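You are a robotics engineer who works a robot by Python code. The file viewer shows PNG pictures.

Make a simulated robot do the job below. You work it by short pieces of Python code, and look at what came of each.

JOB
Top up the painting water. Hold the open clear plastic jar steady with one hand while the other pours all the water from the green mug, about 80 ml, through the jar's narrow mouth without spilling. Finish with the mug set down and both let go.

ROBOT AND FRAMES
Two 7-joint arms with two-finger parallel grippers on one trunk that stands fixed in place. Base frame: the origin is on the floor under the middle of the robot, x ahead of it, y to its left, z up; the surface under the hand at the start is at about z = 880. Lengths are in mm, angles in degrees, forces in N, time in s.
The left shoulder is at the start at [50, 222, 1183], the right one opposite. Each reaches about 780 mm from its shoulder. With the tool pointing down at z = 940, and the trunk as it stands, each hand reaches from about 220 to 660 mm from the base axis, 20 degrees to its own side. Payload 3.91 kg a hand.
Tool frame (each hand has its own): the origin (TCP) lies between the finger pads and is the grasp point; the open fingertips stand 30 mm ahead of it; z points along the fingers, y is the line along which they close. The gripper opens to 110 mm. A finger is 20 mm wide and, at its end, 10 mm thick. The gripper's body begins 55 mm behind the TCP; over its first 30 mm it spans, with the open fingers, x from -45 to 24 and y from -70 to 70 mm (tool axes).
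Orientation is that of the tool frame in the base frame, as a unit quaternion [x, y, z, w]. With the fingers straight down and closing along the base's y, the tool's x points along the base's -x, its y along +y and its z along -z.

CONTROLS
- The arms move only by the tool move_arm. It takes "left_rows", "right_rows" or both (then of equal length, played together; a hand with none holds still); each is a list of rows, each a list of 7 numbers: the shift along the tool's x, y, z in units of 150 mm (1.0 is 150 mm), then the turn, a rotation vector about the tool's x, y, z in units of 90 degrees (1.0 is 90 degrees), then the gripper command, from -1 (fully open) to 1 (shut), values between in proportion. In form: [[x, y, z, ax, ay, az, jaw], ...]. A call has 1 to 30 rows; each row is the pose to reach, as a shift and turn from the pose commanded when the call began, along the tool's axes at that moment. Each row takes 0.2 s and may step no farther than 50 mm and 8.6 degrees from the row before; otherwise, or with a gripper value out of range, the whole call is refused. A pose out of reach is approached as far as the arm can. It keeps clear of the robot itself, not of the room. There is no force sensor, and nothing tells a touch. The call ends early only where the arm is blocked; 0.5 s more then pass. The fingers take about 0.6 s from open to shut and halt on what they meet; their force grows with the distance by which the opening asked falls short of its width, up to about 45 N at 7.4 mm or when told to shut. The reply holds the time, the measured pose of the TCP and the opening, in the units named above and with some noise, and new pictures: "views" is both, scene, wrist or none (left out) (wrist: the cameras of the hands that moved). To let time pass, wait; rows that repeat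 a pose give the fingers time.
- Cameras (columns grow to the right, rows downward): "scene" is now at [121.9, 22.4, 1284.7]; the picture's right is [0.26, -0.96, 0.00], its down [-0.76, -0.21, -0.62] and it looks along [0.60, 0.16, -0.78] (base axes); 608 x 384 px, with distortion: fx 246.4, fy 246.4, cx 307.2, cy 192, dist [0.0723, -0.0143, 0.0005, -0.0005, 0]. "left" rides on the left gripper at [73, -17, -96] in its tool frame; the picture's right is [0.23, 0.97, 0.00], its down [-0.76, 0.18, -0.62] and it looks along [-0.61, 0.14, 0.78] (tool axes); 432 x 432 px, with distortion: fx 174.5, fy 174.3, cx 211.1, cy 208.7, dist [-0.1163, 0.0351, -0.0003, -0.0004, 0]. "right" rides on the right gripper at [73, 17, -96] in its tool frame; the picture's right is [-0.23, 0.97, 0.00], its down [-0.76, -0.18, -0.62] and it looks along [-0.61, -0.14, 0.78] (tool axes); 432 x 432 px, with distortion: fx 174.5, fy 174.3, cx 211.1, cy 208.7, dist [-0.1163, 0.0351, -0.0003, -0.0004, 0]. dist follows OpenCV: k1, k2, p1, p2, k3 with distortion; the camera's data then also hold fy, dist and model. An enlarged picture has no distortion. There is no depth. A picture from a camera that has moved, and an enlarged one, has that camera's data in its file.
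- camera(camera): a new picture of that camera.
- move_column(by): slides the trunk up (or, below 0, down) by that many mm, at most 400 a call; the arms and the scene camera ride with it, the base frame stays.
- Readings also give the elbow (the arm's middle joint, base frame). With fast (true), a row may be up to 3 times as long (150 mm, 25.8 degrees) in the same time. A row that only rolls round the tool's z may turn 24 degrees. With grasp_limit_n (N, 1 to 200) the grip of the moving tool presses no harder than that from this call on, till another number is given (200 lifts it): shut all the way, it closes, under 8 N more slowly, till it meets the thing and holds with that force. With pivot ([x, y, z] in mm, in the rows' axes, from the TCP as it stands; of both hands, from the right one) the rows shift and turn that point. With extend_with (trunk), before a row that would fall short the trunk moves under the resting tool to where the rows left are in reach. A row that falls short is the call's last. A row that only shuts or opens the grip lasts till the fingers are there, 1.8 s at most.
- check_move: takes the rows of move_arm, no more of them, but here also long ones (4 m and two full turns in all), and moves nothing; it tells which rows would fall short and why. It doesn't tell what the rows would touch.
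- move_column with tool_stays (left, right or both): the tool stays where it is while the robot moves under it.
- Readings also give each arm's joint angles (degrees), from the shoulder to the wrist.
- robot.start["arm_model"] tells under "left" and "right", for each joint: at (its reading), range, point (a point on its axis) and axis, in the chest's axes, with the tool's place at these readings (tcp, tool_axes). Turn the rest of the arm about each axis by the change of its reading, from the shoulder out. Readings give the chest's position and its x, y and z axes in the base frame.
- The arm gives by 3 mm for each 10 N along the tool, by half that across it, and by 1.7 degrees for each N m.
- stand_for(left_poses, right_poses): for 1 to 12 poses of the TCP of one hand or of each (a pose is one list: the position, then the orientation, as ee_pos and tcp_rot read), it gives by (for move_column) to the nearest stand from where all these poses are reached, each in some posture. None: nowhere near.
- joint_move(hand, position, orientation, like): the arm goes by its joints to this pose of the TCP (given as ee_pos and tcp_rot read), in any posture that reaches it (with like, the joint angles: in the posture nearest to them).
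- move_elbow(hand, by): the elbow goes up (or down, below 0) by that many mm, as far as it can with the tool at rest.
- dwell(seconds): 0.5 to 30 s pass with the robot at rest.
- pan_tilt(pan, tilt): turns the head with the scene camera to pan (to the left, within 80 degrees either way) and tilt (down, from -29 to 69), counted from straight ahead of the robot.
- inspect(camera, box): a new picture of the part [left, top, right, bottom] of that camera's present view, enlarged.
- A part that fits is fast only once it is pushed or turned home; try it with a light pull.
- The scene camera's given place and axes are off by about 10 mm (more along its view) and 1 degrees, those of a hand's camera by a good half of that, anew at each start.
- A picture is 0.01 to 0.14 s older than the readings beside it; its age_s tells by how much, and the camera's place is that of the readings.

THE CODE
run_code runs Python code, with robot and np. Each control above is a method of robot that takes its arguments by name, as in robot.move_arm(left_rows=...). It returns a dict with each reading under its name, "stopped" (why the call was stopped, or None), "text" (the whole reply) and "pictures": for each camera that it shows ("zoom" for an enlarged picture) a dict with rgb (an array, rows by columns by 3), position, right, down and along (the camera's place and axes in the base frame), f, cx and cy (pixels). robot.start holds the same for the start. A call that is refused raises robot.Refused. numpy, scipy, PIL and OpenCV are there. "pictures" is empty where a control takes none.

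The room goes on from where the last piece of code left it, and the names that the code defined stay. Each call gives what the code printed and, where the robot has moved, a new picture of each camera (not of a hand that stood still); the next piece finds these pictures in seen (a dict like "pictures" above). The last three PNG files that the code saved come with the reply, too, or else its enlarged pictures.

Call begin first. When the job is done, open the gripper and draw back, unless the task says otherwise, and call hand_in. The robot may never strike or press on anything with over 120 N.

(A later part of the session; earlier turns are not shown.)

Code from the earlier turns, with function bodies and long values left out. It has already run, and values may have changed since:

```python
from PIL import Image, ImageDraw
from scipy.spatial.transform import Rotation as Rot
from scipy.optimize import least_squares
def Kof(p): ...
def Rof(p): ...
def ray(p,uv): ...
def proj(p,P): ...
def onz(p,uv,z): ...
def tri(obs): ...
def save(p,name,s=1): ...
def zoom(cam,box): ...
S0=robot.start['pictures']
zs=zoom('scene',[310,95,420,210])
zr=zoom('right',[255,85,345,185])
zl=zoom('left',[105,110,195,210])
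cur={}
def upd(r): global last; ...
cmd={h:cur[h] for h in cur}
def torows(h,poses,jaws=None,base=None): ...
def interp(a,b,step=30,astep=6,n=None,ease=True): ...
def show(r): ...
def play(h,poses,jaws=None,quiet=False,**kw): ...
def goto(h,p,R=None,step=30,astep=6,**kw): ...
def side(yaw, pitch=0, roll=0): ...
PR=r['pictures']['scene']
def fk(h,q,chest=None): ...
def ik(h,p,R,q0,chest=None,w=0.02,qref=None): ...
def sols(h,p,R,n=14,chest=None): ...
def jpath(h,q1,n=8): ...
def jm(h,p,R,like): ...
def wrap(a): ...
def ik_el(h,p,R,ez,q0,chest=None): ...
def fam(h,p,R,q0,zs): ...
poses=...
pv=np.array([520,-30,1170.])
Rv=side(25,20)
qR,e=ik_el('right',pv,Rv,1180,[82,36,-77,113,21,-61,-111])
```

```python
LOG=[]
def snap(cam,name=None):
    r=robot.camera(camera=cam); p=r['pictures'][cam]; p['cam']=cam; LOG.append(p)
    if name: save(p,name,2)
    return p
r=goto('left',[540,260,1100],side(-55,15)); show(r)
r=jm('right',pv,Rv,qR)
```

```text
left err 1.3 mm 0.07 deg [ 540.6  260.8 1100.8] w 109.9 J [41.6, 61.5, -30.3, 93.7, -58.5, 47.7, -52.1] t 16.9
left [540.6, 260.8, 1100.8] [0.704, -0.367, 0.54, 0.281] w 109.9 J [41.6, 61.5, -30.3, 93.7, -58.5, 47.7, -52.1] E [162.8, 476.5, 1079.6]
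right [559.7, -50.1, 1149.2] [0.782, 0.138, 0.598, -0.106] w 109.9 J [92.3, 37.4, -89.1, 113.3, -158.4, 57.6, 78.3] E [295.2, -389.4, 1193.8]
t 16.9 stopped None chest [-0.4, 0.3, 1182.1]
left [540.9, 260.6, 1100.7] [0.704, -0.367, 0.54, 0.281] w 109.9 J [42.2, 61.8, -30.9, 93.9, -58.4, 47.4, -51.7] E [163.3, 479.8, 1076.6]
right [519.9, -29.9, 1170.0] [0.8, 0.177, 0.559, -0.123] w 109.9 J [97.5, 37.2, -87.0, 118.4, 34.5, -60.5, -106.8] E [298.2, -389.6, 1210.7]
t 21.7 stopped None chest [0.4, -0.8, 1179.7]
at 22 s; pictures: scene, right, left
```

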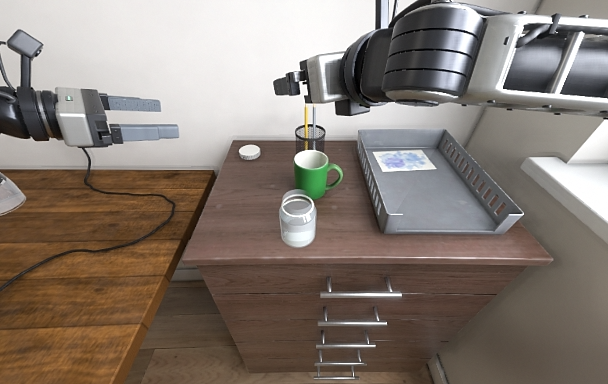

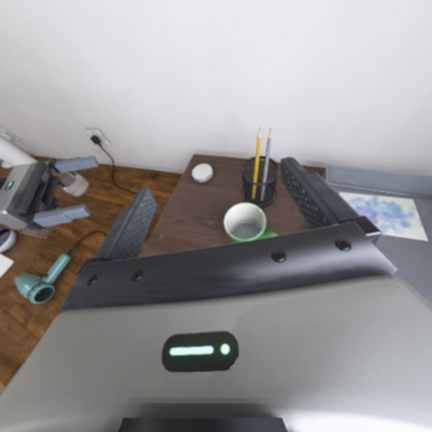

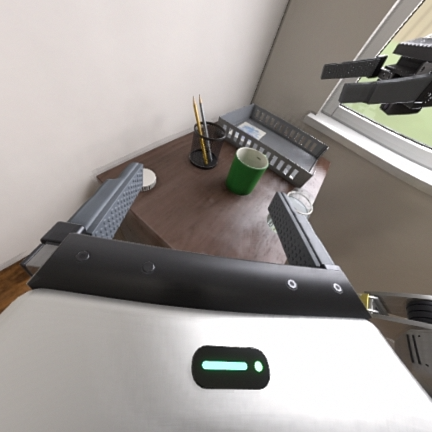

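```python
Z={}
def zs_(name,cam,box,s=2,file=None):
    p=zoom(cam,box); p['cam']=cam; p['pose']=cur.get(cam); Z[name]=p
    save(p,file or (name+'.png'),s); return p
zs_('r1','right',[180,115,310,245])
zs_('l1','left',[180,85,320,225])
poses=interp(cmd['right'],(np.array([440,-30,1085.]),side(22,28)))
print(robot.check_move(right_rows=torows('right',poses))['text'])
for t in (0.5,1):
    pp=poses[int(t*len(poses))-1]; fam('right',pp[0],pp[1],last['right_joint angles'],[1200,1150,1100])
```

```text
every row is in reach
    [  95.   37.  -89.  127.   31.  -68. -101.] flip [-149.   68.   79.] elb [ 299. -387. 1200.] e0.0
    [  82.   36.  -76.  127.   29.  -74. -110.] flip [-151.   74.   70.] elb [ 301. -382. 1150.] e0.0
    [  70.   32.  -64.  127.   27.  -79. -120.] flip [-153.   79.   60.] elb [ 299. -367. 1100.] e0.0
    [ 95.  36. -96. 134.  28. -75. -92.] flip [-152.   75.   88.] elb [ 303. -380. 1200.] e0.0
    [  83.   36.  -84.  134.   26.  -80. -101.] flip [-154.   80.   79.] elb [ 302. -380. 1150.] e0.0
    [  71.   34.  -73.  134.   24.  -84. -111.] flip [-156.   84.   69.] elb [ 296. -372. 1100.] e0.0
at 22 s; pictures: scene, r1.png, l1.png
```

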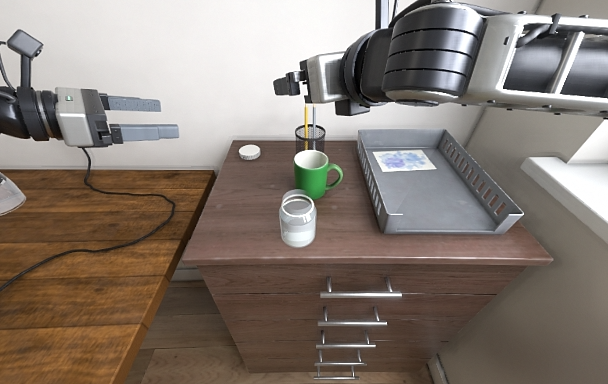

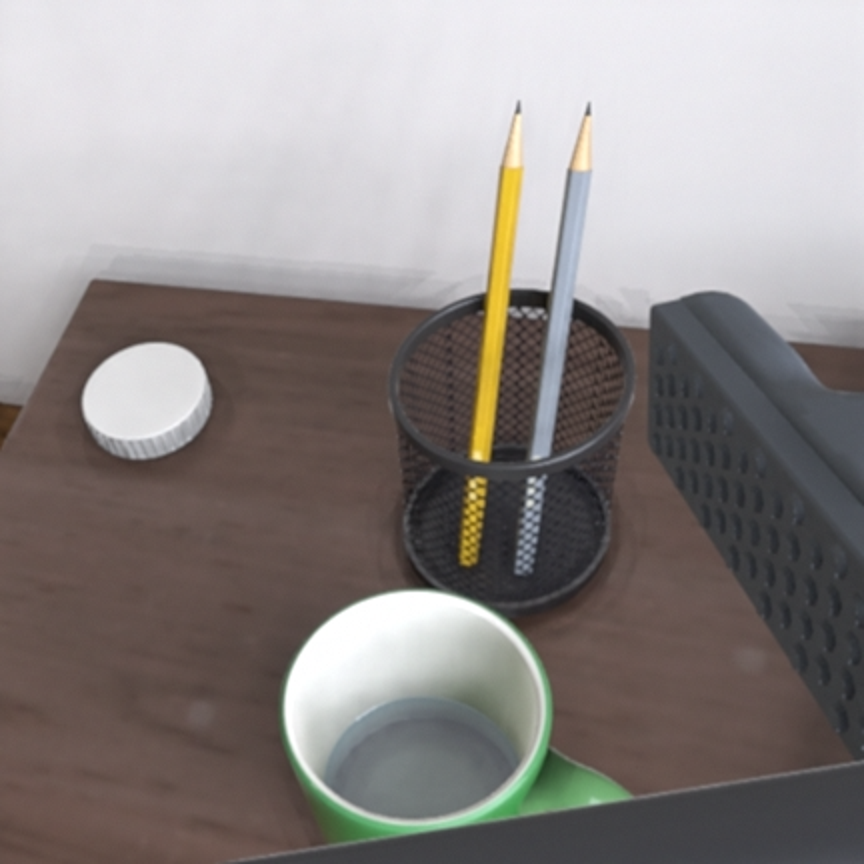

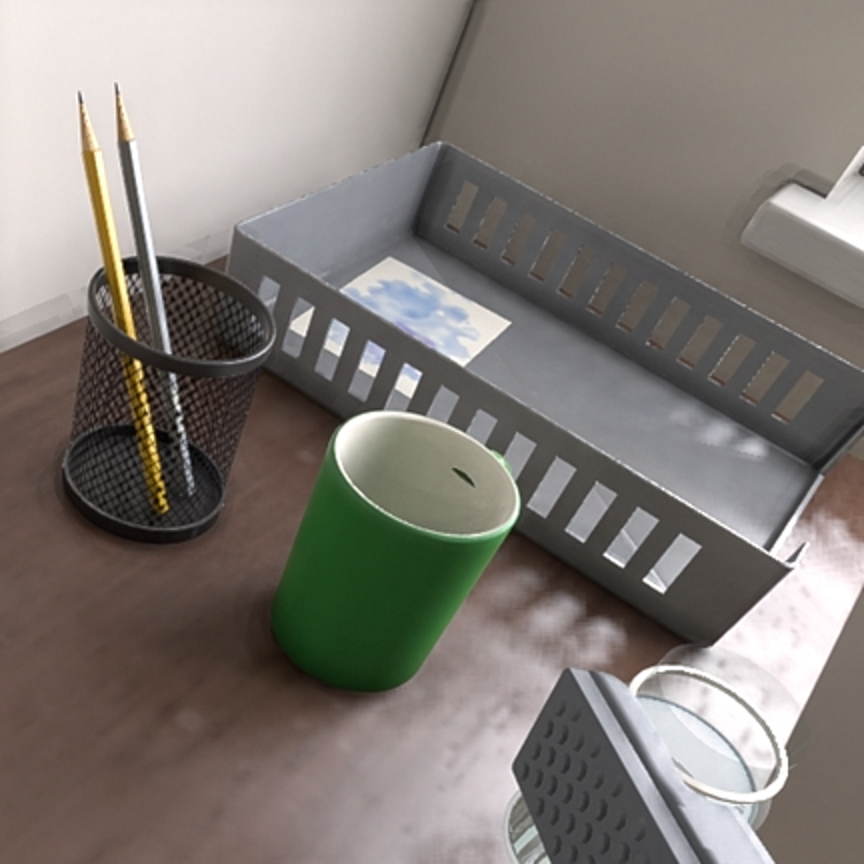

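```python
r=goto('right',[430,-25,1075],side(22,28)); show(r)
p=snap('right'); print(proj(p,[[458,14,975],[458,14,880],[591,-7,980],[730,0,1060]]))
zs_('r2','right',[130,70,330,270])
zs_('r2j','right',[150,160,260,270])
```

```text
right err 1.2 mm 0.42 deg [ 429.6  -24.7 1076.1] w 109.9 J [89.0, 34.7, -93.1, 135.1, 24.7, -78.9, -93.4] t 23.2
left [540.8, 260.3, 1100.8] [0.704, -0.367, 0.54, 0.281] w 109.9 J [42.2, 61.8, -30.9, 93.9, -58.4, 47.4, -51.7] E [159.4, 480.6, 1081.2]
right [429.6, -24.7, 1076.1] [0.84, 0.162, 0.508, -0.1] w 109.9 J [89.0, 34.7, -93.1, 135.1, 24.7, -78.9, -93.4] E [307.4, -373.7, 1172.9]
t 23.2 stopped None chest [0.3, -1.0, 1179.7]
[[204.89 210.39]
 [217.23 229.91]
 [240.47 133.94]
 [250.25  28.38]]
at 23 s; pictures: scene, right, r2.png, r2j.png
```

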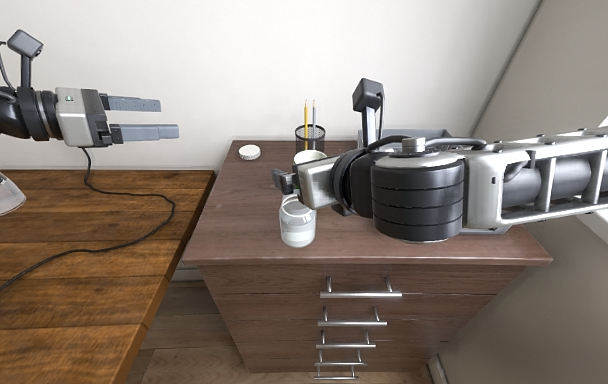

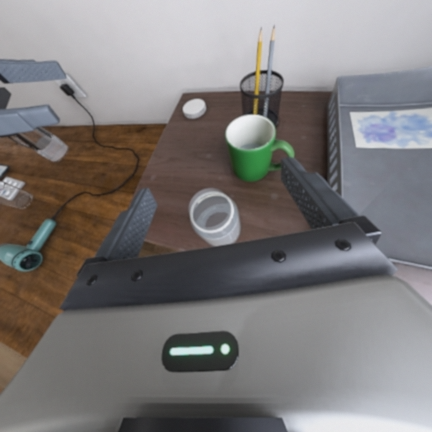

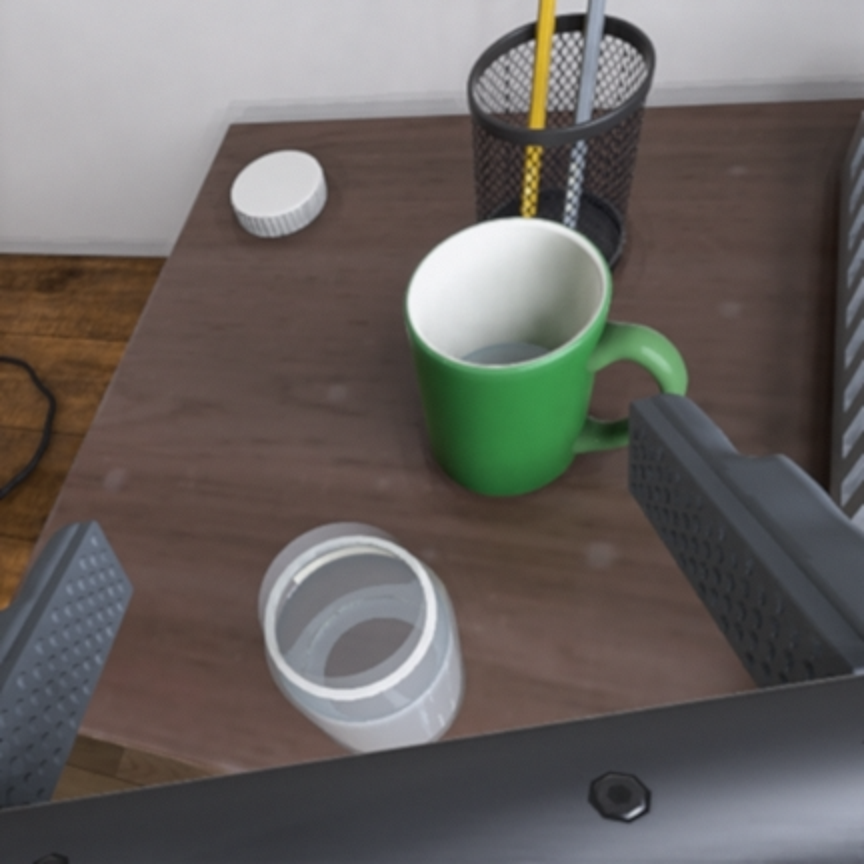

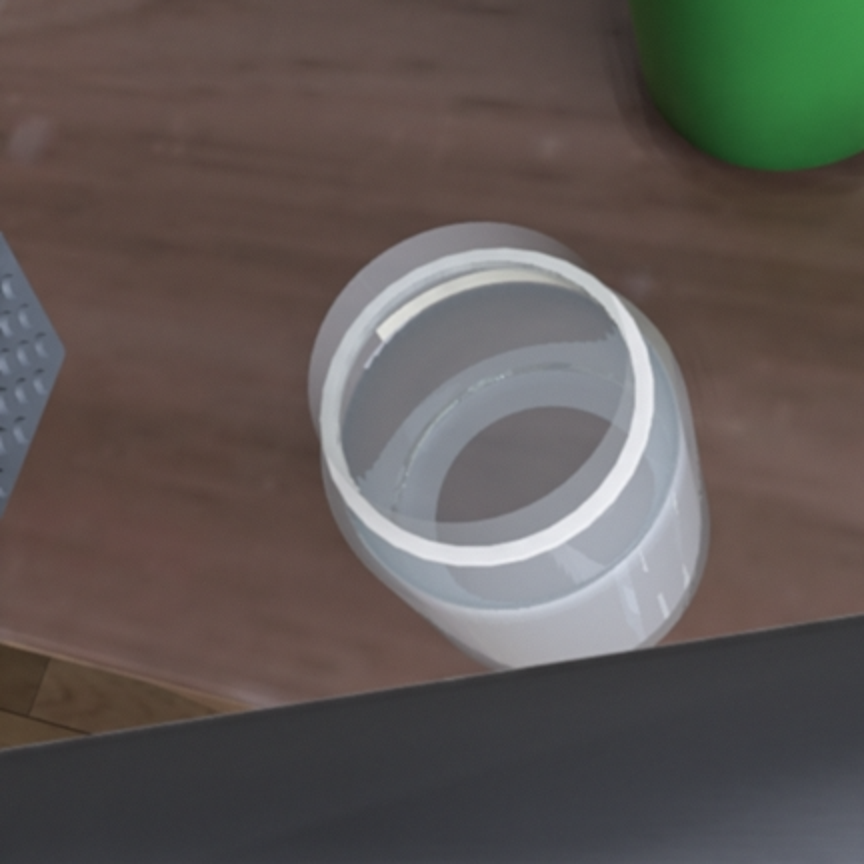

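```python
zs_('r2p','right',[220,10,310,100],file='x.png')
r=goto('left',[545,165,1030],side(-80,22)); show(r)
p=snap('left'); print(proj(p,[[458,14,975],[458,14,880],[591,-7,980],[730,0,1060]]))
zs_('l2','left',[70,40,270,240])
zs_('l2j','left',[230,120,350,240])
```

```text
left err 1.0 mm 0.20 deg [ 544.6  165.6 1029.3] w 109.9 J [52.0, 42.4, -41.1, 76.6, -61.3, 68.9, -67.0] t 24.9
left [544.6, 165.6, 1029.3] [0.634, -0.534, 0.429, 0.359] w 109.9 J [52.0, 42.4, -41.1, 76.6, -61.3, 68.9, -67.0] E [239.2, 411.5, 1051.8]
right [429.9, -24.5, 1076.5] [0.84, 0.162, 0.508, -0.099] w 109.9 J [89.1, 34.7, -93.0, 135.0, 24.8, -78.8, -93.5] E [308.5, -373.3, 1174.9]
t 24.9 stopped None chest [0.2, -0.9, 1179.7]
[[285.03 159.27]
 [257.83 194.  ]
 [204.22 117.07]
 [ 92.97  11.04]]
at 25 s; pictures: scene, left, x.png, l2.png, l2j.png
```

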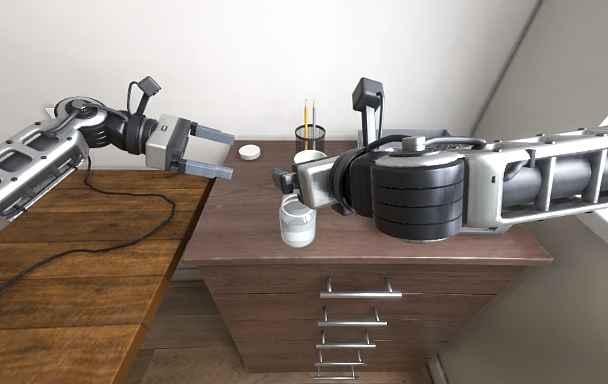

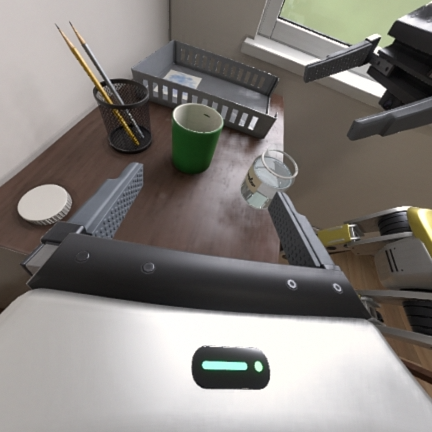

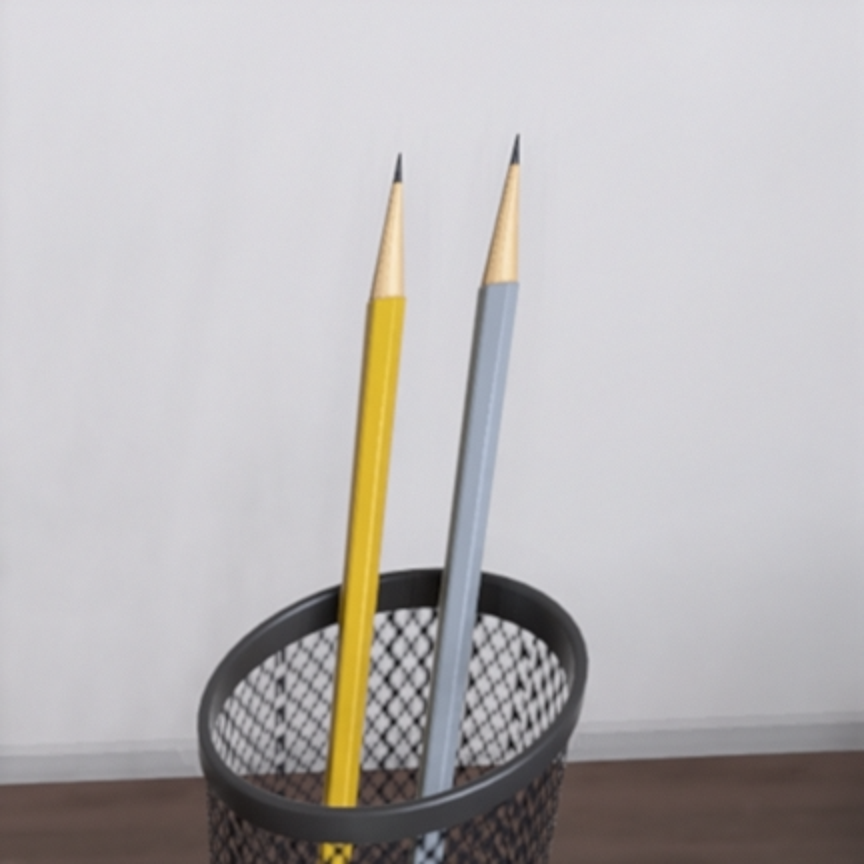

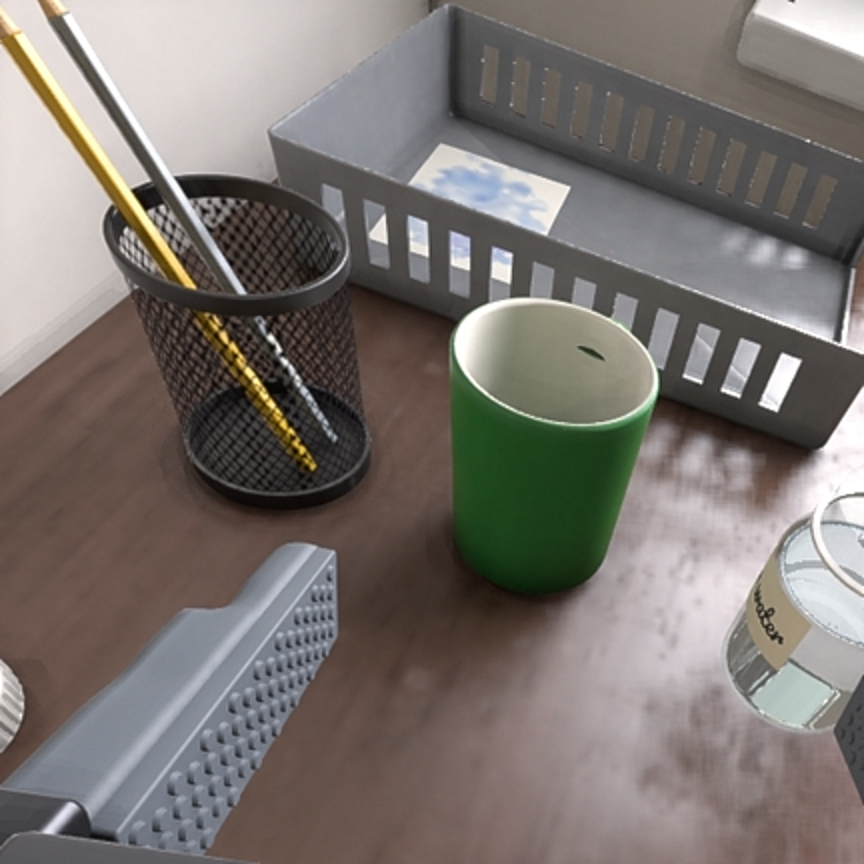

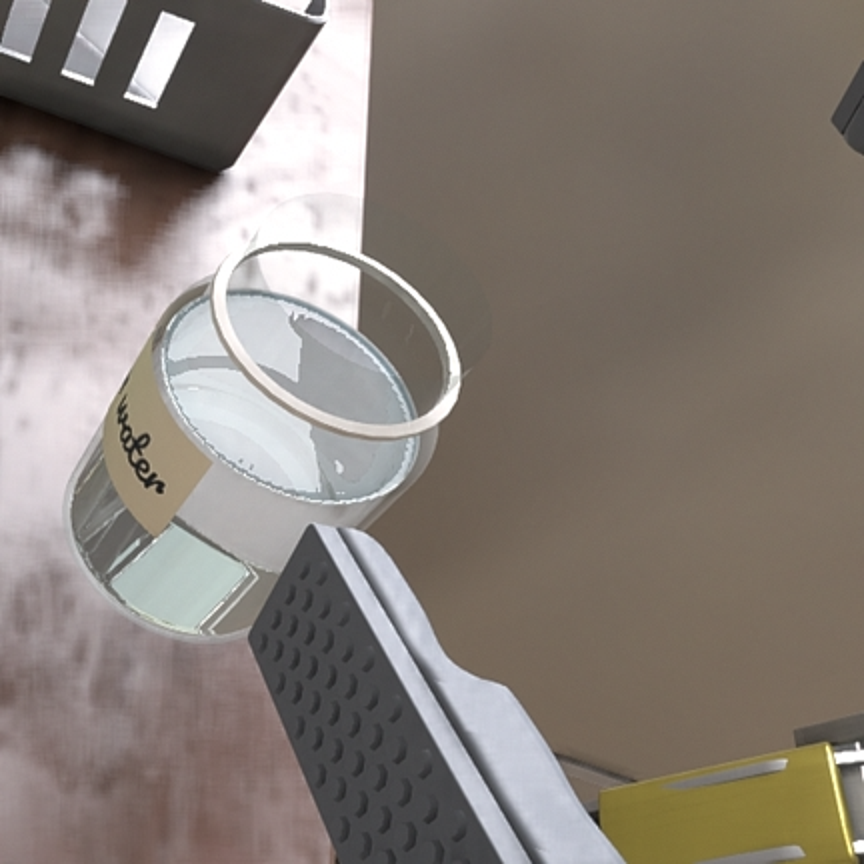

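```python
for n,p,c in [('zs',zs,'scene'),('zr',zr,'right'),('zl',zl,'left')]:
    p['cam']=c; Z[n]=p
for n in S0: S0[n]['cam']=n
def h2(L,s=2): return (np.array(L,float)+0.5)/s-0.5
def corr(p,d):
    q=dict(p); R=Rof(p); q['position']=p['position']+R@d[:3]; R2=R@Rot.from_rotvec(np.radians(d[3:])).as_matrix()
    q['right'],q['down'],q['along']=R2.T; return q
CIR={'M':{'r1':[(285,712),(303,657),(352,608),(415,592),(478,606),(528,650),(547,710),(512,781),(415,823),(328,793)],
 'l1':[(335,440),(350,419),(385,412),(450,428),(500,465),(518,502),(500,530),(465,535),(400,519),(352,482)],
 'r2':[(408,300),(430,256),(475,226),(525,218),(580,235),(606,278),(585,326),(540,357),(490,366),(435,348)],
 'l2':[(454,342),(470,314),(525,298),(590,312),(640,350),(657,388),(635,417),(580,424),(510,407),(468,376)],
 'zs':[(590,115),(610,80),(685,62),(770,80),(820,115),(836,150),(810,186),(740,202),(660,187),(605,150)]},
 'Jr':{'zs':[(457,415),(480,375),(550,359),(630,382),(671,440),(650,488),(580,509),(500,487)],
 'zr':[(431,335),(450,265),(510,200),(580,172),(635,190),(654,245),(620,325),(560,385),(495,407),(447,383)],
 'zl':[(258,315),(280,255),(340,232),(410,258),(460,320),(469,375),(440,428),(385,441),(320,420),(272,365)],
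 'r2j':[(330,440),(355,350),(420,283),(505,256),(590,285),(645,375),(620,470),(550,533),(465,556),(370,520)],
 'l2j':[(218,295),(240,260),(290,245),(370,265),(430,315),(454,375),(435,418),(380,431),(300,408),(240,355)]},
 'Jt':{'zs':[(468,375),(490,338),(550,321),(620,335)],'zr':[(682,250),(670,305),(620,375),(545,417)],'r2j':[(309,375),(335,305),(400,247),(485,222),(550,237)],'zl':[(300,430),(375,459),(420,451)]},
 'Jw':{'l2j':[(160,350),(180,312),(245,290),(340,320),(400,375),(419,440),(395,488),(335,504),(240,475),(180,412)],'r2j':[(420,604),(490,611),(570,587),(650,525),(682,450)],'zr':[(385,320),(410,240),(470,178),(540,143)],'zs':[(432,470),(465,530),(540,565),(600,571)]}}
PT={'Y':{'r1':(519,100),'l1':(80,91),'r2p':(401,152)},'G':{'r1':(589,101),'l1':(117,82),'r2p':(518,133)},
 'BL':{'r1':(92,280),'r2':(230,125)},'P1':{'l1':(390,257),'l2':(440,143)},'P2':{'l1':(511,323),'l2':(571,187)}}
PT0={'FL':[('scene',(244,189)),('right',(393,63)),('left',(234,133))],'BL':[('scene',(300,85))]}
FT=[('l2',(336,551),1,1),('l2',(338,635),-1,1),('l2j',(312,523),1,-1),('l2j',(248,637),-1,-1),('r2',(95,521),1,1),('r2',(133,590),-1,1),('r2',(631,402),1,-1),('r2',(630,492),-1,-1)]
MOUNT={'left':np.array([73,-17,-96.]),'right':np.array([73,17,-96.])}
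for n,uv,sx,sy in FT:
    p=Z[n];P,R=p['pose'];print(n,uv,[ (proj(p,P+R.apply([sx*10,s*55,30]))[0]*2).round(0) for s in (1,-1)])
```

```text
l2 (336, 551) [array([871., 643.]), array([343., 530.])]
l2 (338, 635) [array([832., 715.]), array([344., 620.])]
l2j (312, 523) [array([311., 491.]), array([-566.,  305.])]
l2j (248, 637) [array([245., 611.]), array([-564.,  453.])]
r2 (95, 521) [array([616., 392.]), array([ 84., 507.])]
r2 (133, 590) [array([615., 483.]), array([124., 580.])]
r2 (631, 402) [array([616., 392.]), array([ 84., 507.])]
r2 (630, 492) [array([615., 483.]), array([124., 580.])]
at 25 s; pictures: none, as the robot has not moved
```

```python
FT=[(n,uv,sx,-sy) for n,uv,sx,sy in FT]
cams=['left','right','scene']
ptn=['Y','G','BL','P1','P2','FL']
def cres(p,uvs,C,r,axis=np.array([0,0,1.])):
    # angular residual (native px) of pixels to a circle
    a=np.linspace(0,2*np.pi,721); e1=np.cross(axis,[0.3,0.9,0.1]);e1/=np.linalg.norm(e1);e2=np.cross(axis,e1)
    c=proj(p,C+r*(np.outer(np.cos(a),e1)+np.outer(np.sin(a),e2)))
    out=[]
    for u in uvs:
        i=np.argmin(((c[:-1]-u)**2).sum(1)); t=c[i+1]-c[i]; t/=np.linalg.norm(t)
        out.append(t[0]*(u-c[i])[1]-t[1]*(u-c[i])[0])
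    return np.array(out)
def unpack(x):
    D={c:x[6*i:6*i+6] for i,c in enumerate(cams)}
    k=18; P={n:x[k+3*i:k+3*i+3] for i,n in enumerate(ptn)}; k+=3*len(ptn)
    M=x[k:k+4];J=x[k+4:k+12];F=x[k+12:k+14]
    C={'M':(M[:3],M[3]),'Jr':(np.r_[J[:2],J[2]],J[3]),'Jt':(np.r_[J[:2],J[4]],J[5]),'Jw':(np.r_[J[:2],J[6]],J[7])}
    return D,P,C,F
def res(x,verbose=False):
    D,P,C,F=unpack(x);o=[]
    for c in cams:
        s=(10,1) if c=='scene' else (5,0.6)
        o+=list(D[c][:3]/s[0])+list(D[c][3:]/s[1])
    for n,obs in CIR.items():
        for v,uvs in obs.items():
            e=cres(corr(Z[v],D[Z[v]['cam']]),h2(uvs),*C[n]); o+=list(e/1.5)
            if verbose: print(n,v,e.round(1))
    for n,obs in PT.items():
        for v,uv in obs.items():
            e=proj(corr(Z[v],D[Z[v]['cam']]),P[n])[0]-h2(uv); o+=list(e/1.0)
            if verbose: print(n,v,e)
    for n,obs in PT0.items():
        for v,uv in obs:
            e=proj(corr(S0[v],D[v]),P[n])[0]-uv; o+=list(e/1.2)
            if verbose: print(n,v,e)
    for n,uv,sx,sy in FT:
        p=Z[n];T,R=p['pose'];e=proj(corr(p,D[p['cam']]),T+R.apply([sx*F[0],sy*55,F[1]]))[0]-h2(uv);o+=list(e/1.5)
        if verbose: print('ft',n,e)
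    o+=[(F[0]-10)/1.5,(F[1]-30)/1.5,(P['BL'][2]-P['FL'][2])/2,(P['P1'][2]-P['P2'][2])/2]
    return np.array(o)
x0=np.r_[np.zeros(18),760,5,1060,760,-10,1060,840,240,880,740,-320,885,650,-320,885,405,235,880,591,-7,980,39,458,14,965,28,975,27,940,33,10,30]
sol=least_squares(res,x0,loss='soft_l1',diff_step=None,x_scale=1.0,max_nfev=60)
res(sol.x,True);D,P,C,F=unpack(sol.x)
print(D);print(P);print(C);print(F)
```

```text
M r1 [ 0.3 -2.  -0.9 -0.6 -0.6 -0.5  1.  -0.5  0.6  0.2]
M l1 [ 0.   1.   0.2 -0.1  0.4  1.9  0.8 -1.6 -2.2 -2.4]
M r2 [-0.3 -0.4  0.7  1.   1.1  0.4 -1.9 -1.7 -1.4 -1.9]
M l2 [ 1.3 -0.4 -1.7 -2.7 -3.3  1.2  2.5  0.2  0.4  1. ]
M zs [ 1.   1.4  0.  -0.7 -0.6  1.1  0.6  0.  -0.1 -0. ]
Jr zs [0.7 1.9 0.1 0.2 0.3 1.1 1.  0.9]
Jr zr [ 0.1  0.1 -0.7  0.2  1.   0.3 -3.3 -2.2  0.1 -0.1]
Jr zl [ 0.4  0.1  0.5 -0.5 -1.1 -0.9  0.3  0.   1.2  0.5]
Jr r2j [ 1.2 -2.9 -1.8  1.5  1.4  1.8 -1.4 -2.7 -0.3  1.7]
Jr l2j [ 0.3 -2.  -2.2 -0.9 -0.4  0.1  0.4 -1.2 -0.7 -0.6]
Jt zs [-1.   0.9  0.4 -0.3]
Jt zr [-0.1 -0.7 -0.7  0. ]
Jt r2j [-0.1  0.1 -0.2  1.4  0.5]
Jt zl [-1.3 -0.4  0.9]
Jw l2j [ 1.1 -0.4 -1.1 -1.   0.2  0.   0.6 -0.2  0.5 -0.7]
Jw r2j [ 6.2  1.1 -3.  -0.4  2.3]
Jw zr [-0.2 -0.6 -2.3  0.2]
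Jw zs [ 0.1 -2.  -1.8  1.5]
Y r1 [0.52 0.23]
Y l1 [-0.06  0.88]
Y r2p [-0.27 -0.38]
G r1 [0.29 0.5 ]
G l1 [-0.2   0.75]
G r2p [-0.14 -0.45]
BL r1 [0.21 0.08]
BL r2 [-0.19  0.03]
P1 l1 [-0.77 -0.26]
P1 l2 [0.91 0.02]
P2 l1 [0.12 0.41]
P2 l2 [-0.23 -0.34]
FL scene [-0.45  0.1 ]
FL right [-0.23 -0.48]
FL left [-0.66  0.93]
BL scene [-0.22 -0.43]
ft l2 [-0.26  0.7 ]
ft l2 [-0.26  1.36]
ft l2j [0.13 0.41]
ft l2j [0.46 0.5 ]
ft r2 [ 0.25 -0.87]
ft r2 [ 0.5  -0.77]
ft r2 [ 0.14 -1.51]
ft r2 [-0.25 -3.17]
{'left': array([ 0.88, -4.1 ,  2.09, -0.02, -0.14,  0.2 ]), 'right': array([-3.41, -3.02,  0.69, -0.6 ,  0.25,  0.75]), 'scene': array([-2.74,  4.91,  4.33,  0.31,  1.47,  0.17])}
{'Y': array([ 788.9 ,   -9.51, 1035.75]), 'G': array([ 788.66,  -31.04, 1035.93]), 'BL': array([850.63, 226.14, 875.85]), 'P1': array([ 816.18, -443.85,  842.41]), 'P2': array([ 704.  , -452.28,  842.39]), 'FL': array([407.96, 227.34, 875.87])}
{'M': (array([601.4 , -18.23, 974.59]), np.float64(37.751701481617715)), 'Jr': (array([461.6 ,  10.34, 965.86]), np.float64(28.67277249432374)), 'Jt': (array([461.6 ,  10.34, 979.63]), np.float64(28.489293283241917)), 'Jw': (array([461.6 ,  10.34, 945.95]), np.float64(33.33195481621684))}
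[ 9.54 29.79]
at 25 s; pictures: none, as the robot has not moved
```

```python
def cz(n): return corr(Z[n],D[Z[n]['cam']])
def fitc(obs,x0):
    f=lambda x: np.concatenate([cres(cz(v),h2(u),x[:3],x[3]) for v,u in obs.items()])
    s=least_squares(f,x0); return s.x,np.abs(s.fun).max()
print('pen',fitc({'r1':[(388,390),(430,318),(525,288),(605,315),(636,380),(590,452),(510,475),(430,455)],'l2':[(104,225),(140,185),(220,174),(310,200),(351,255),(320,300),(250,314),(160,293)],'l1':[(88,295),(130,257),(220,272),(275,330),(250,370),(170,372)]},[730,-20,975,42]))
def circ(C,r,axis=(0,0,1),n=90):
    axis=np.array(axis,float);a=np.linspace(0,2*np.pi,n); e1=np.cross(axis,[0.3,0.9,0.1]);e1/=np.linalg.norm(e1);e2=np.cross(axis,e1)
    return np.array(C)+r*(np.outer(np.cos(a),e1)+np.outer(np.sin(a),e2))
def overlay(p,curves,name,s=2):
    im=Image.fromarray(np.array(p['rgb']).astype(np.uint8)); im=im.resize((im.width*s,im.height*s),Image.BICUBIC); d=ImageDraw.Draw(im)
    for c in curves:
        for u in (proj(p,c)+0.5)*s-0.5:
            if np.abs(u).max()<5000: d.ellipse([u[0]-1,u[1]-1,u[0]+1,u[1]+1],fill=(255,0,0))
    im.save(name)
MUG=np.array([601.4,-18.2]);JAR=np.array([461.6,10.3]);ZT=876
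cv=[circ([*MUG,973],39),circ([*MUG,880],37),circ([*JAR,979.6],28.5),circ([*JAR,881],35),circ([*JAR,950],35)]
overlay(cz('l2'),cv,'a.png');overlay(cz('zs'),cv,'b.png');overlay(cz('r2'),cv,'c.png')
print('handle',tri([(cz('zs'),h2((919,268))),(cz('r2'),h2((687,385)))]))
```

```text
pen (array([728.77, -19.83, 972.99,  42.02]), np.float64(3.1190384139006317))
handle (array([584.92, -91.3 , 947.6 ]), [np.float64(0.6439923626486924), np.float64(0.6439923626488586)])
at 25 s; pictures: a.png, b.png, c.png
```

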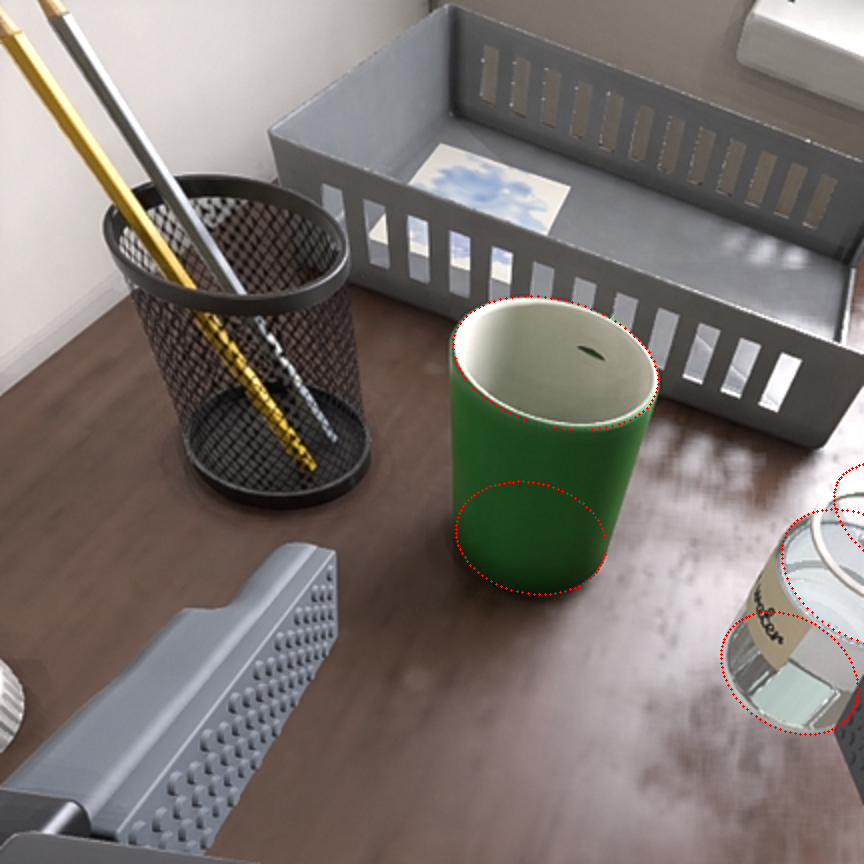

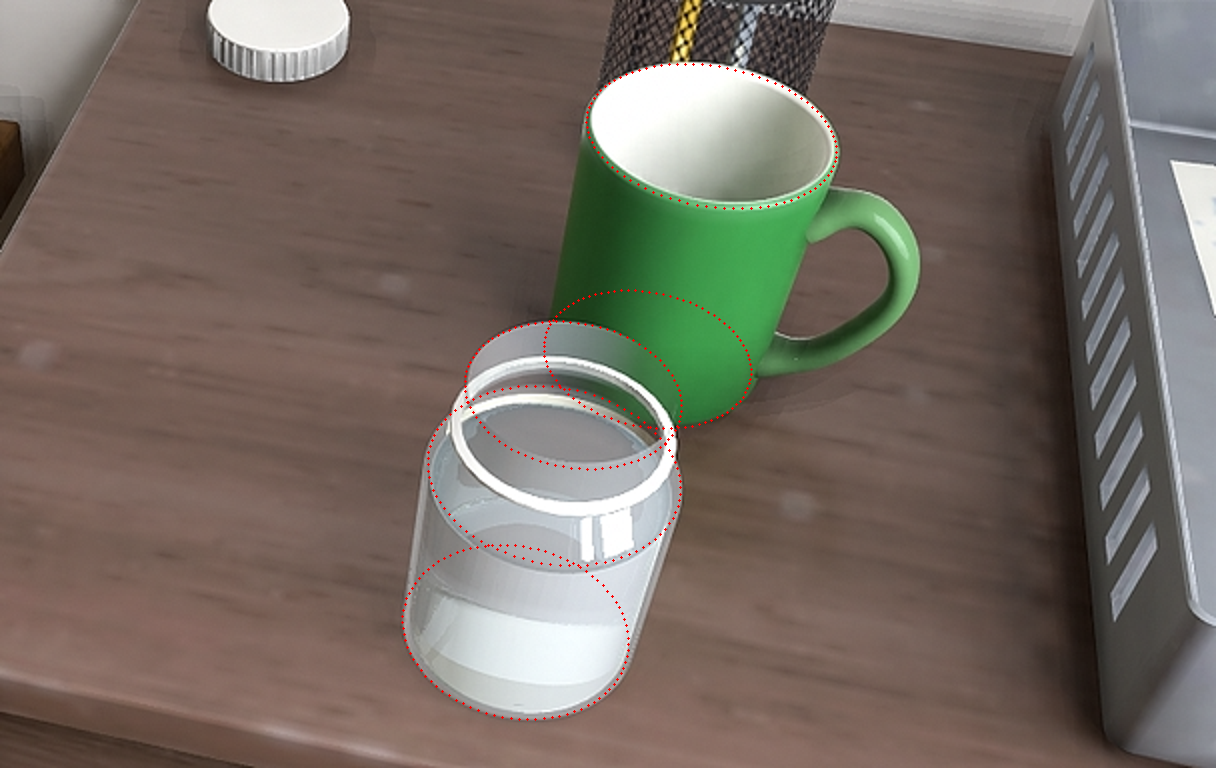

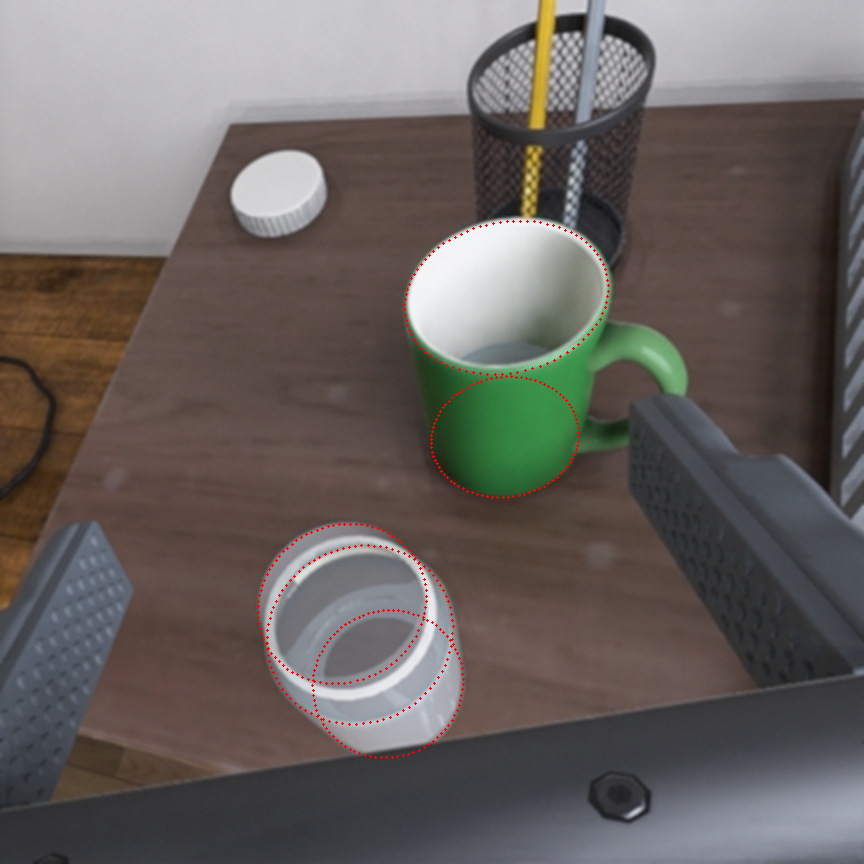

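```python
RJ=side(30,15); dR=np.array([np.cos(np.radians(30)),np.sin(np.radians(30)),0])
JG=np.array([*JAR,922.])
a=(JG-18*dR+[0,0,135],RJ); b=(JG-18*dR+[0,0,70],RJ); c=(JG-18*dR+[0,0,5],RJ)
print(robot.check_move(right_rows=torows('right',interp(cmd['right'],a)+interp(a,b)+interp(b,c)+[(JG,RJ)]))['text'])
r=goto('right',*a); show(r)
r=goto('right',*b,step=20); show(r)
def live(cam,box,curves,name,key=None):
    p=zoom(cam,box);p['cam']=cam;p['pose']=cur.get(cam);Z[key or name]=p
    overlay(corr(p,D[cam]),curves,name+'.png');return p
live('right',[110,70,310,270],cv,'a','r3')
```

```text
every row is in reach
right err 1.5 mm 0.31 deg [ 446.1    2.7 1056.6] w 109.9 J [81.2, 34.9, -98.2, 130.5, 0.0, -66.4, -91.0] t 26.1
left [544.9, 166.0, 1029.7] [0.635, -0.533, 0.43, 0.358] w 109.9 J [52.1, 42.5, -41.1, 76.6, -61.4, 68.8, -66.8] E [240.0, 416.2, 1050.9]
right [446.1, 2.7, 1056.6] [0.767, 0.206, 0.588, -0.155] w 109.9 J [81.2, 34.9, -98.2, 130.5, 0.0, -66.4, -91.0] E [303.1, -377.9, 1140.1]
t 26.1 stopped None chest [0.3, -0.9, 1179.7]
right err 1.0 mm 0.31 deg [445.2   1.1 992.6] w 109.9 J [72.1, 34.2, -102.7, 125.4, -13.2, -63.8, -87.3] t 27.5
left [544.9, 165.9, 1029.7] [0.635, -0.533, 0.43, 0.358] w 109.9 J [52.1, 42.5, -41.1, 76.6, -61.4, 68.8, -66.8] E [240.0, 416.2, 1050.9]
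right [445.2, 1.1, 992.6] [0.767, 0.206, 0.588, -0.155] w 109.9 J [72.1, 34.2, -102.7, 125.4, -13.2, -63.8, -87.3] E [295.5, -372.5, 1094.9]
t 27.5 stopped None chest [0.3, -0.9, 1179.7]
at 28 s; pictures: scene, right, a.png
```

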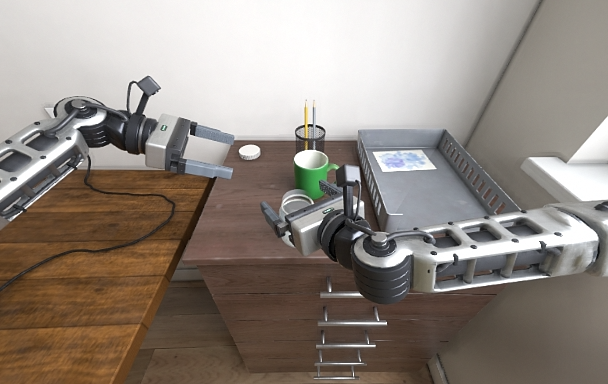

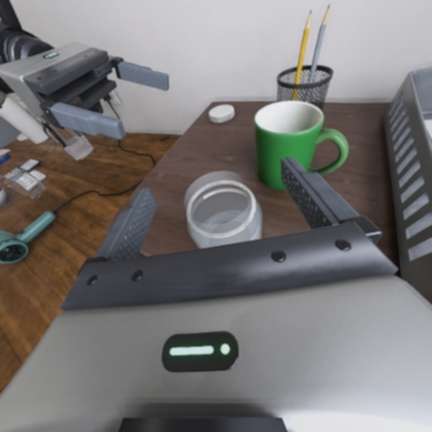

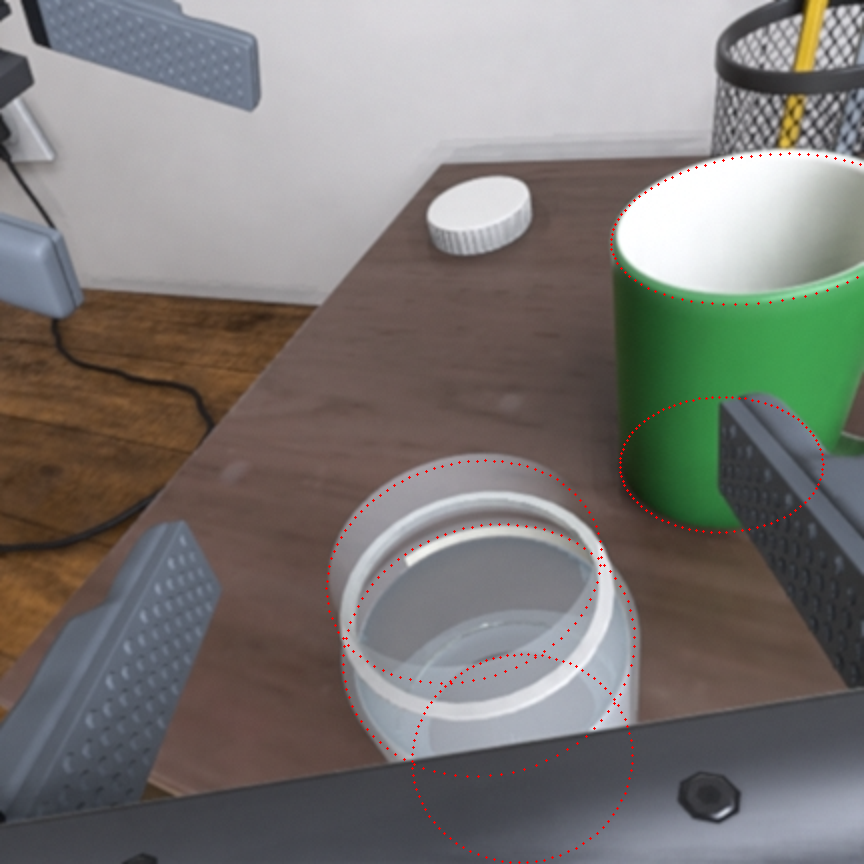

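```python
r=goto('right',*c,step=15)
r=goto('right',JG+[0,0,2],RJ,step=8); show(r)
live('right',[100,20,340,260],cv,'a','r4')
live('left',[220,100,380,260],cv,'b','l3')
```

```text
right err 0.5 mm 0.42 deg [446.2   1.6 927.4] w 109.9 J [63.5, 32.5, -105.5, 117.2, -25.1, -60.2, -82.2] t 29.1
right err 1.5 mm 0.20 deg [460.3  10.2 924.8] w 109.9 J [63.9, 30.2, -105.5, 112.8, -24.7, -58.2, -80.9] t 30.0
left [545.0, 166.0, 1029.2] [0.635, -0.533, 0.429, 0.359] w 109.9 J [51.6, 42.4, -41.1, 76.3, -61.4, 68.7, -67.4] E [240.2, 410.6, 1056.8]
right [460.3, 10.2, 924.8] [0.767, 0.206, 0.588, -0.156] w 109.9 J [63.9, 30.2, -105.5, 112.8, -24.7, -58.2, -80.9] E [286.0, -353.4, 1063.2]
t 30.0 stopped None chest [-0.8, -0.9, 1184.4]
at 30 s; pictures: scene, right, a.png, b.png
```

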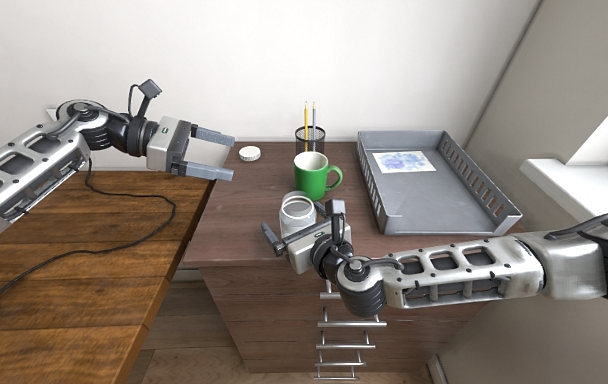

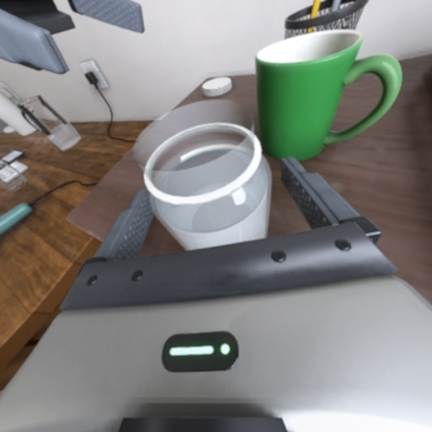

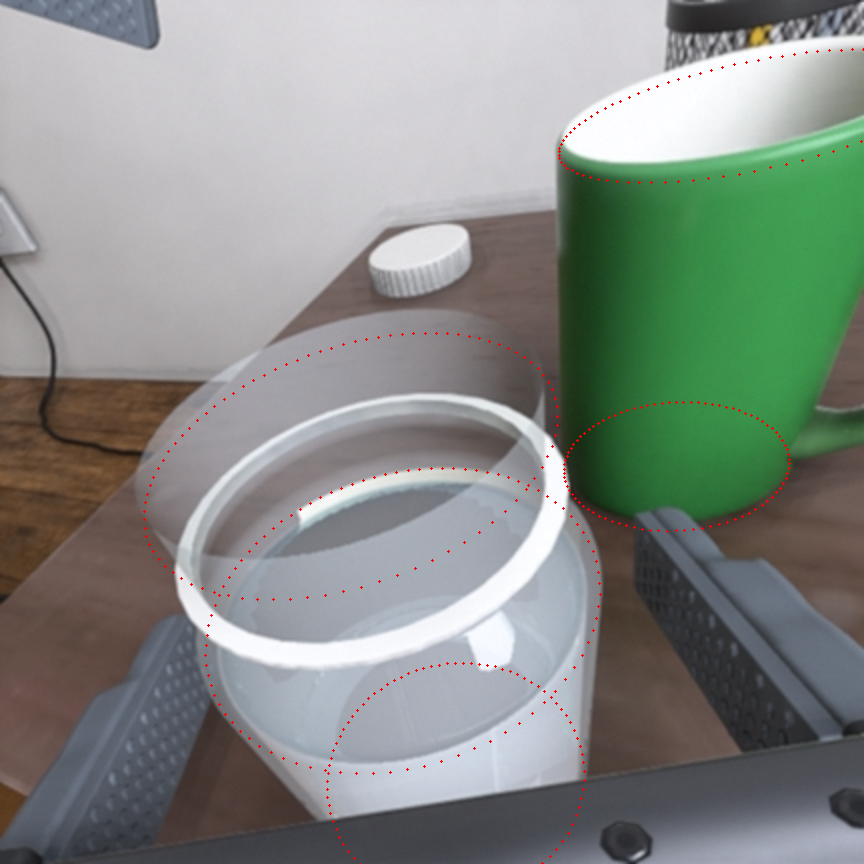

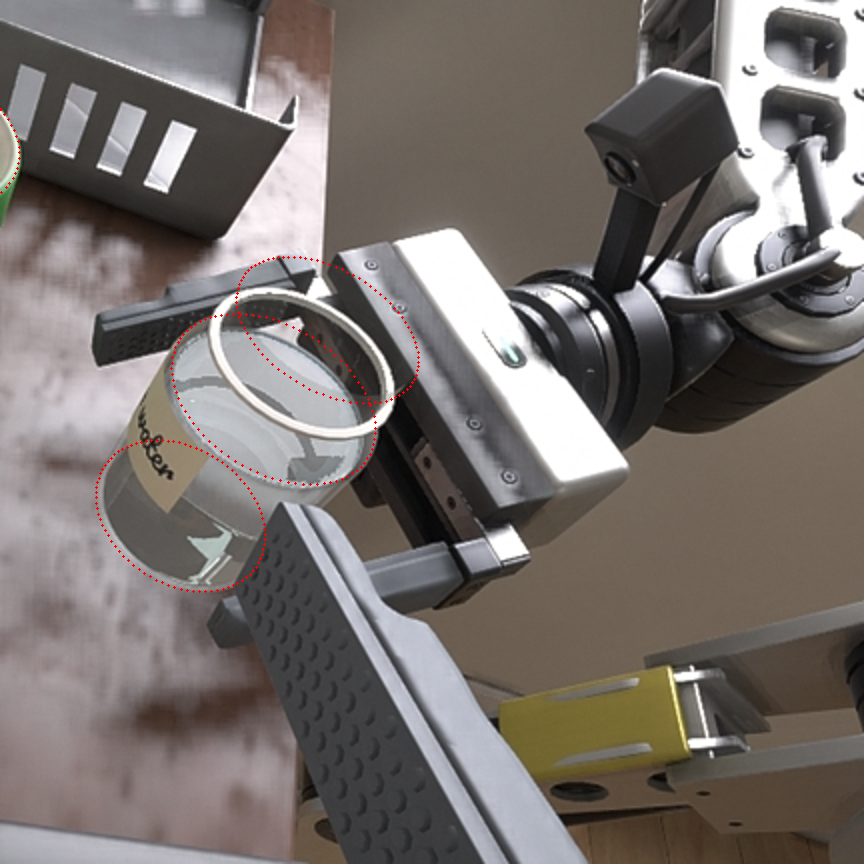

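```python
CIR['Jt']['r4']=[(137,495),(175,420),(260,350),(340,322),(430,309),(505,325),(543,375),(210,554),(270,558),(380,533),(470,485),(530,428)]
CIR['Jr']['r4']=[(187,575),(230,490),(320,430),(430,402),(510,418),(555,485),(520,565),(440,625),(330,655),(230,638)]
CIR['M']['r4']=[(562,143),(610,97),(700,61),(830,38),(590,160),(650,163),(760,149),(850,121)]
CIR['Jt']['r3']=[(329,590),(360,512),(420,468),(490,454),(560,480),(400,662),(450,666),(540,630)]
CIR['Jr']['r3']=[(346,635),(380,545),(440,508),(500,498),(570,525),(606,590),(570,665),(500,704),(440,712),(375,688)]
CIR['M']['r3']=[(616,235),(650,190),(720,160),(800,150),(660,281),(740,294),(830,279)]
CIR['Jr']['l3']=[(214,330),(228,302),(270,292),(330,312),(372,355),(389,398),(372,427),(335,434),(275,414),(232,374)]
CIR['Jw']['r4']=[(217,660),(250,725),(350,763),(460,740),(550,675),(586,590),(550,515),(440,487),(330,520)]
PT['BL']['r3']=(444,164);PT['BL']['r4']=(389,228)
sol=least_squares(res,sol.x,loss='soft_l1',max_nfev=40)
res(sol.x,True);D,P,C,F=unpack(sol.x)
print(D);print(P);print(C);print(F)
```

```text
M r1 [ 0.7 -1.3 -0.1  0.  -0.4 -1.   0.  -1.6 -0.1 -0.1]
M l1 [-0.2  1.2  0.7  0.6  1.   2.4  0.8 -1.9 -2.6 -2.9]
M r2 [-0.4 -0.3  0.9  1.2  1.1  0.4 -1.6 -1.2 -1.  -1.7]
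M l2 [ 1.5  0.2 -1.1 -2.1 -2.9  1.2  2.3 -0.1  0.1  0.9]
M zs [ 0.7  1.5  0.2 -0.7 -0.8  1.   0.8  0.1 -0.2 -0.4]
M r4 [ 0.5 -0.3  0.9  0.4  0.3 -0.1  0.3 -0.8]
M r3 [-0.6 -2.2 -1.8 -0.8  0.3  1.3  1.7]
Jr zs [0.3 2.  0.5 0.5 0.7 1.4 0.9 0.4]
Jr zr [ 0.4  0.5 -0.3  0.7  1.4  0.3 -3.7 -2.7 -0.2 -0. ]
Jr zl [ 0.3  0.4  0.9 -0.  -0.7 -0.7  0.3 -0.2  0.9  0.3]
Jr r2j [ 0.6 -3.5 -2.3  1.2  1.3  2.  -0.8 -2.   0.1  1.6]
Jr l2j [ 0.8 -1.6 -2.  -0.7 -0.3  0.2  0.7 -0.7 -0.2 -0.1]
Jr r4 [ 0.7 -2.1 -2.   0.8  1.7 -0.2 -2.2 -2.1 -1.7 -0.1]
Jr r3 [ 0.2 -1.3 -1.2 -0.3 -0.7  1.7  0.3 -0.5  0.9  1.8]
Jr l3 [ 0.4  0.9 -0.  -0.7 -2.2  0.2  0.9 -0.3 -1.3 -1.7]
Jt zs [ 0.9  0.9 -0.6 -1.3]
Jt zr [ 0.4 -0.9 -1.1  0.9]
Jt r2j [ 0.4 -0.4 -1.   1.1  1.2]
Jt zl [-1.5  0.2  2.6]
Jt r4 [ 0.3 -2.6  1.1  0.2  0.8  0.7  0.5 -0.5 -0.2 -0.6 -0.7  1.1]
Jt r3 [-0.7 -3.2 -1.7 -0.4 -1.1  0.8  0.7 -0.6]
Jw l2j [ 1.5  0.1 -0.8 -0.9  0.3  0.   0.8  0.2  0.9 -0.3]
Jw r2j [ 5.8  0.9 -3.  -0.3  2.4]
Jw zr [ 0.1 -0.1 -1.7  1. ]
Jw zs [-0.1 -2.5 -2.2  1.3]
Jw r4 [ 1.9  0.8 -0.5 -2.6 -2.3  0.1  1.  -2.5 -5.3]
Y r1 [ 1.25 -0.34]
Y l1 [0.23 0.22]
Y r2p [-0.6   0.03]
G r1 [ 1.14 -0.09]
G l1 [0.13 0.28]
G r2p [-0.55 -0.08]
BL r1 [ 1.34 -0.  ]
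BL r2 [0.53 0.05]
BL r3 [-1.58 -0.52]
BL r4 [-0.99  0.56]
P1 l1 [-0.78 -0.27]
P1 l2 [0.94 0.02]
P2 l1 [0.11 0.36]
P2 l2 [-0.2 -0.3]
FL scene [-0.43  0.19]
FL right [-0.04 -0.36]
FL left [-0.97  0.91]
BL scene [ 0.23 -0.86]
ft l2 [-0.36  1.03]
ft l2 [-0.35  1.56]
ft l2j [-0.23  0.26]
ft l2j [0.36 0.25]
ft r2 [-0.87 -3.53]
ft r2 [-0.52 -2.91]
ft r2 [ 0.82 -5.48]
ft r2 [ 0.59 -6.46]
{'left': array([ 0.79, -3.32,  1.48,  0.11, -0.1 ,  0.3 ]), 'right': array([-2.99, -0.15,  1.36, -0.07,  0.12,  0.77]), 'scene': array([-0.83,  6.34,  4.61,  0.51,  1.23,  0.32])}
{'Y': array([ 788.54,   -9.95, 1037.13]), 'G': array([ 788.21,  -31.49, 1037.25]), 'BL': array([852.21, 225.55, 878.45]), 'P1': array([ 815.03, -443.2 ,  844.72]), 'P2': array([ 702.89, -451.16,  844.71]), 'FL': array([406.8 , 226.59, 878.38])}
{'M': (array([601.11, -18.22, 974.66]), np.float64(37.77586981206626)), 'Jr': (array([461.01,  10.42, 966.03]), np.float64(28.61711997035725)), 'Jt': (array([461.01,  10.42, 981.72]), np.float64(27.2037574508721)), 'Jw': (array([461.01,  10.42, 946.09]), np.float64(33.28058147951295))}
[ 9.51 29.03]
at 30 s; pictures: none, as the robot has not moved
```

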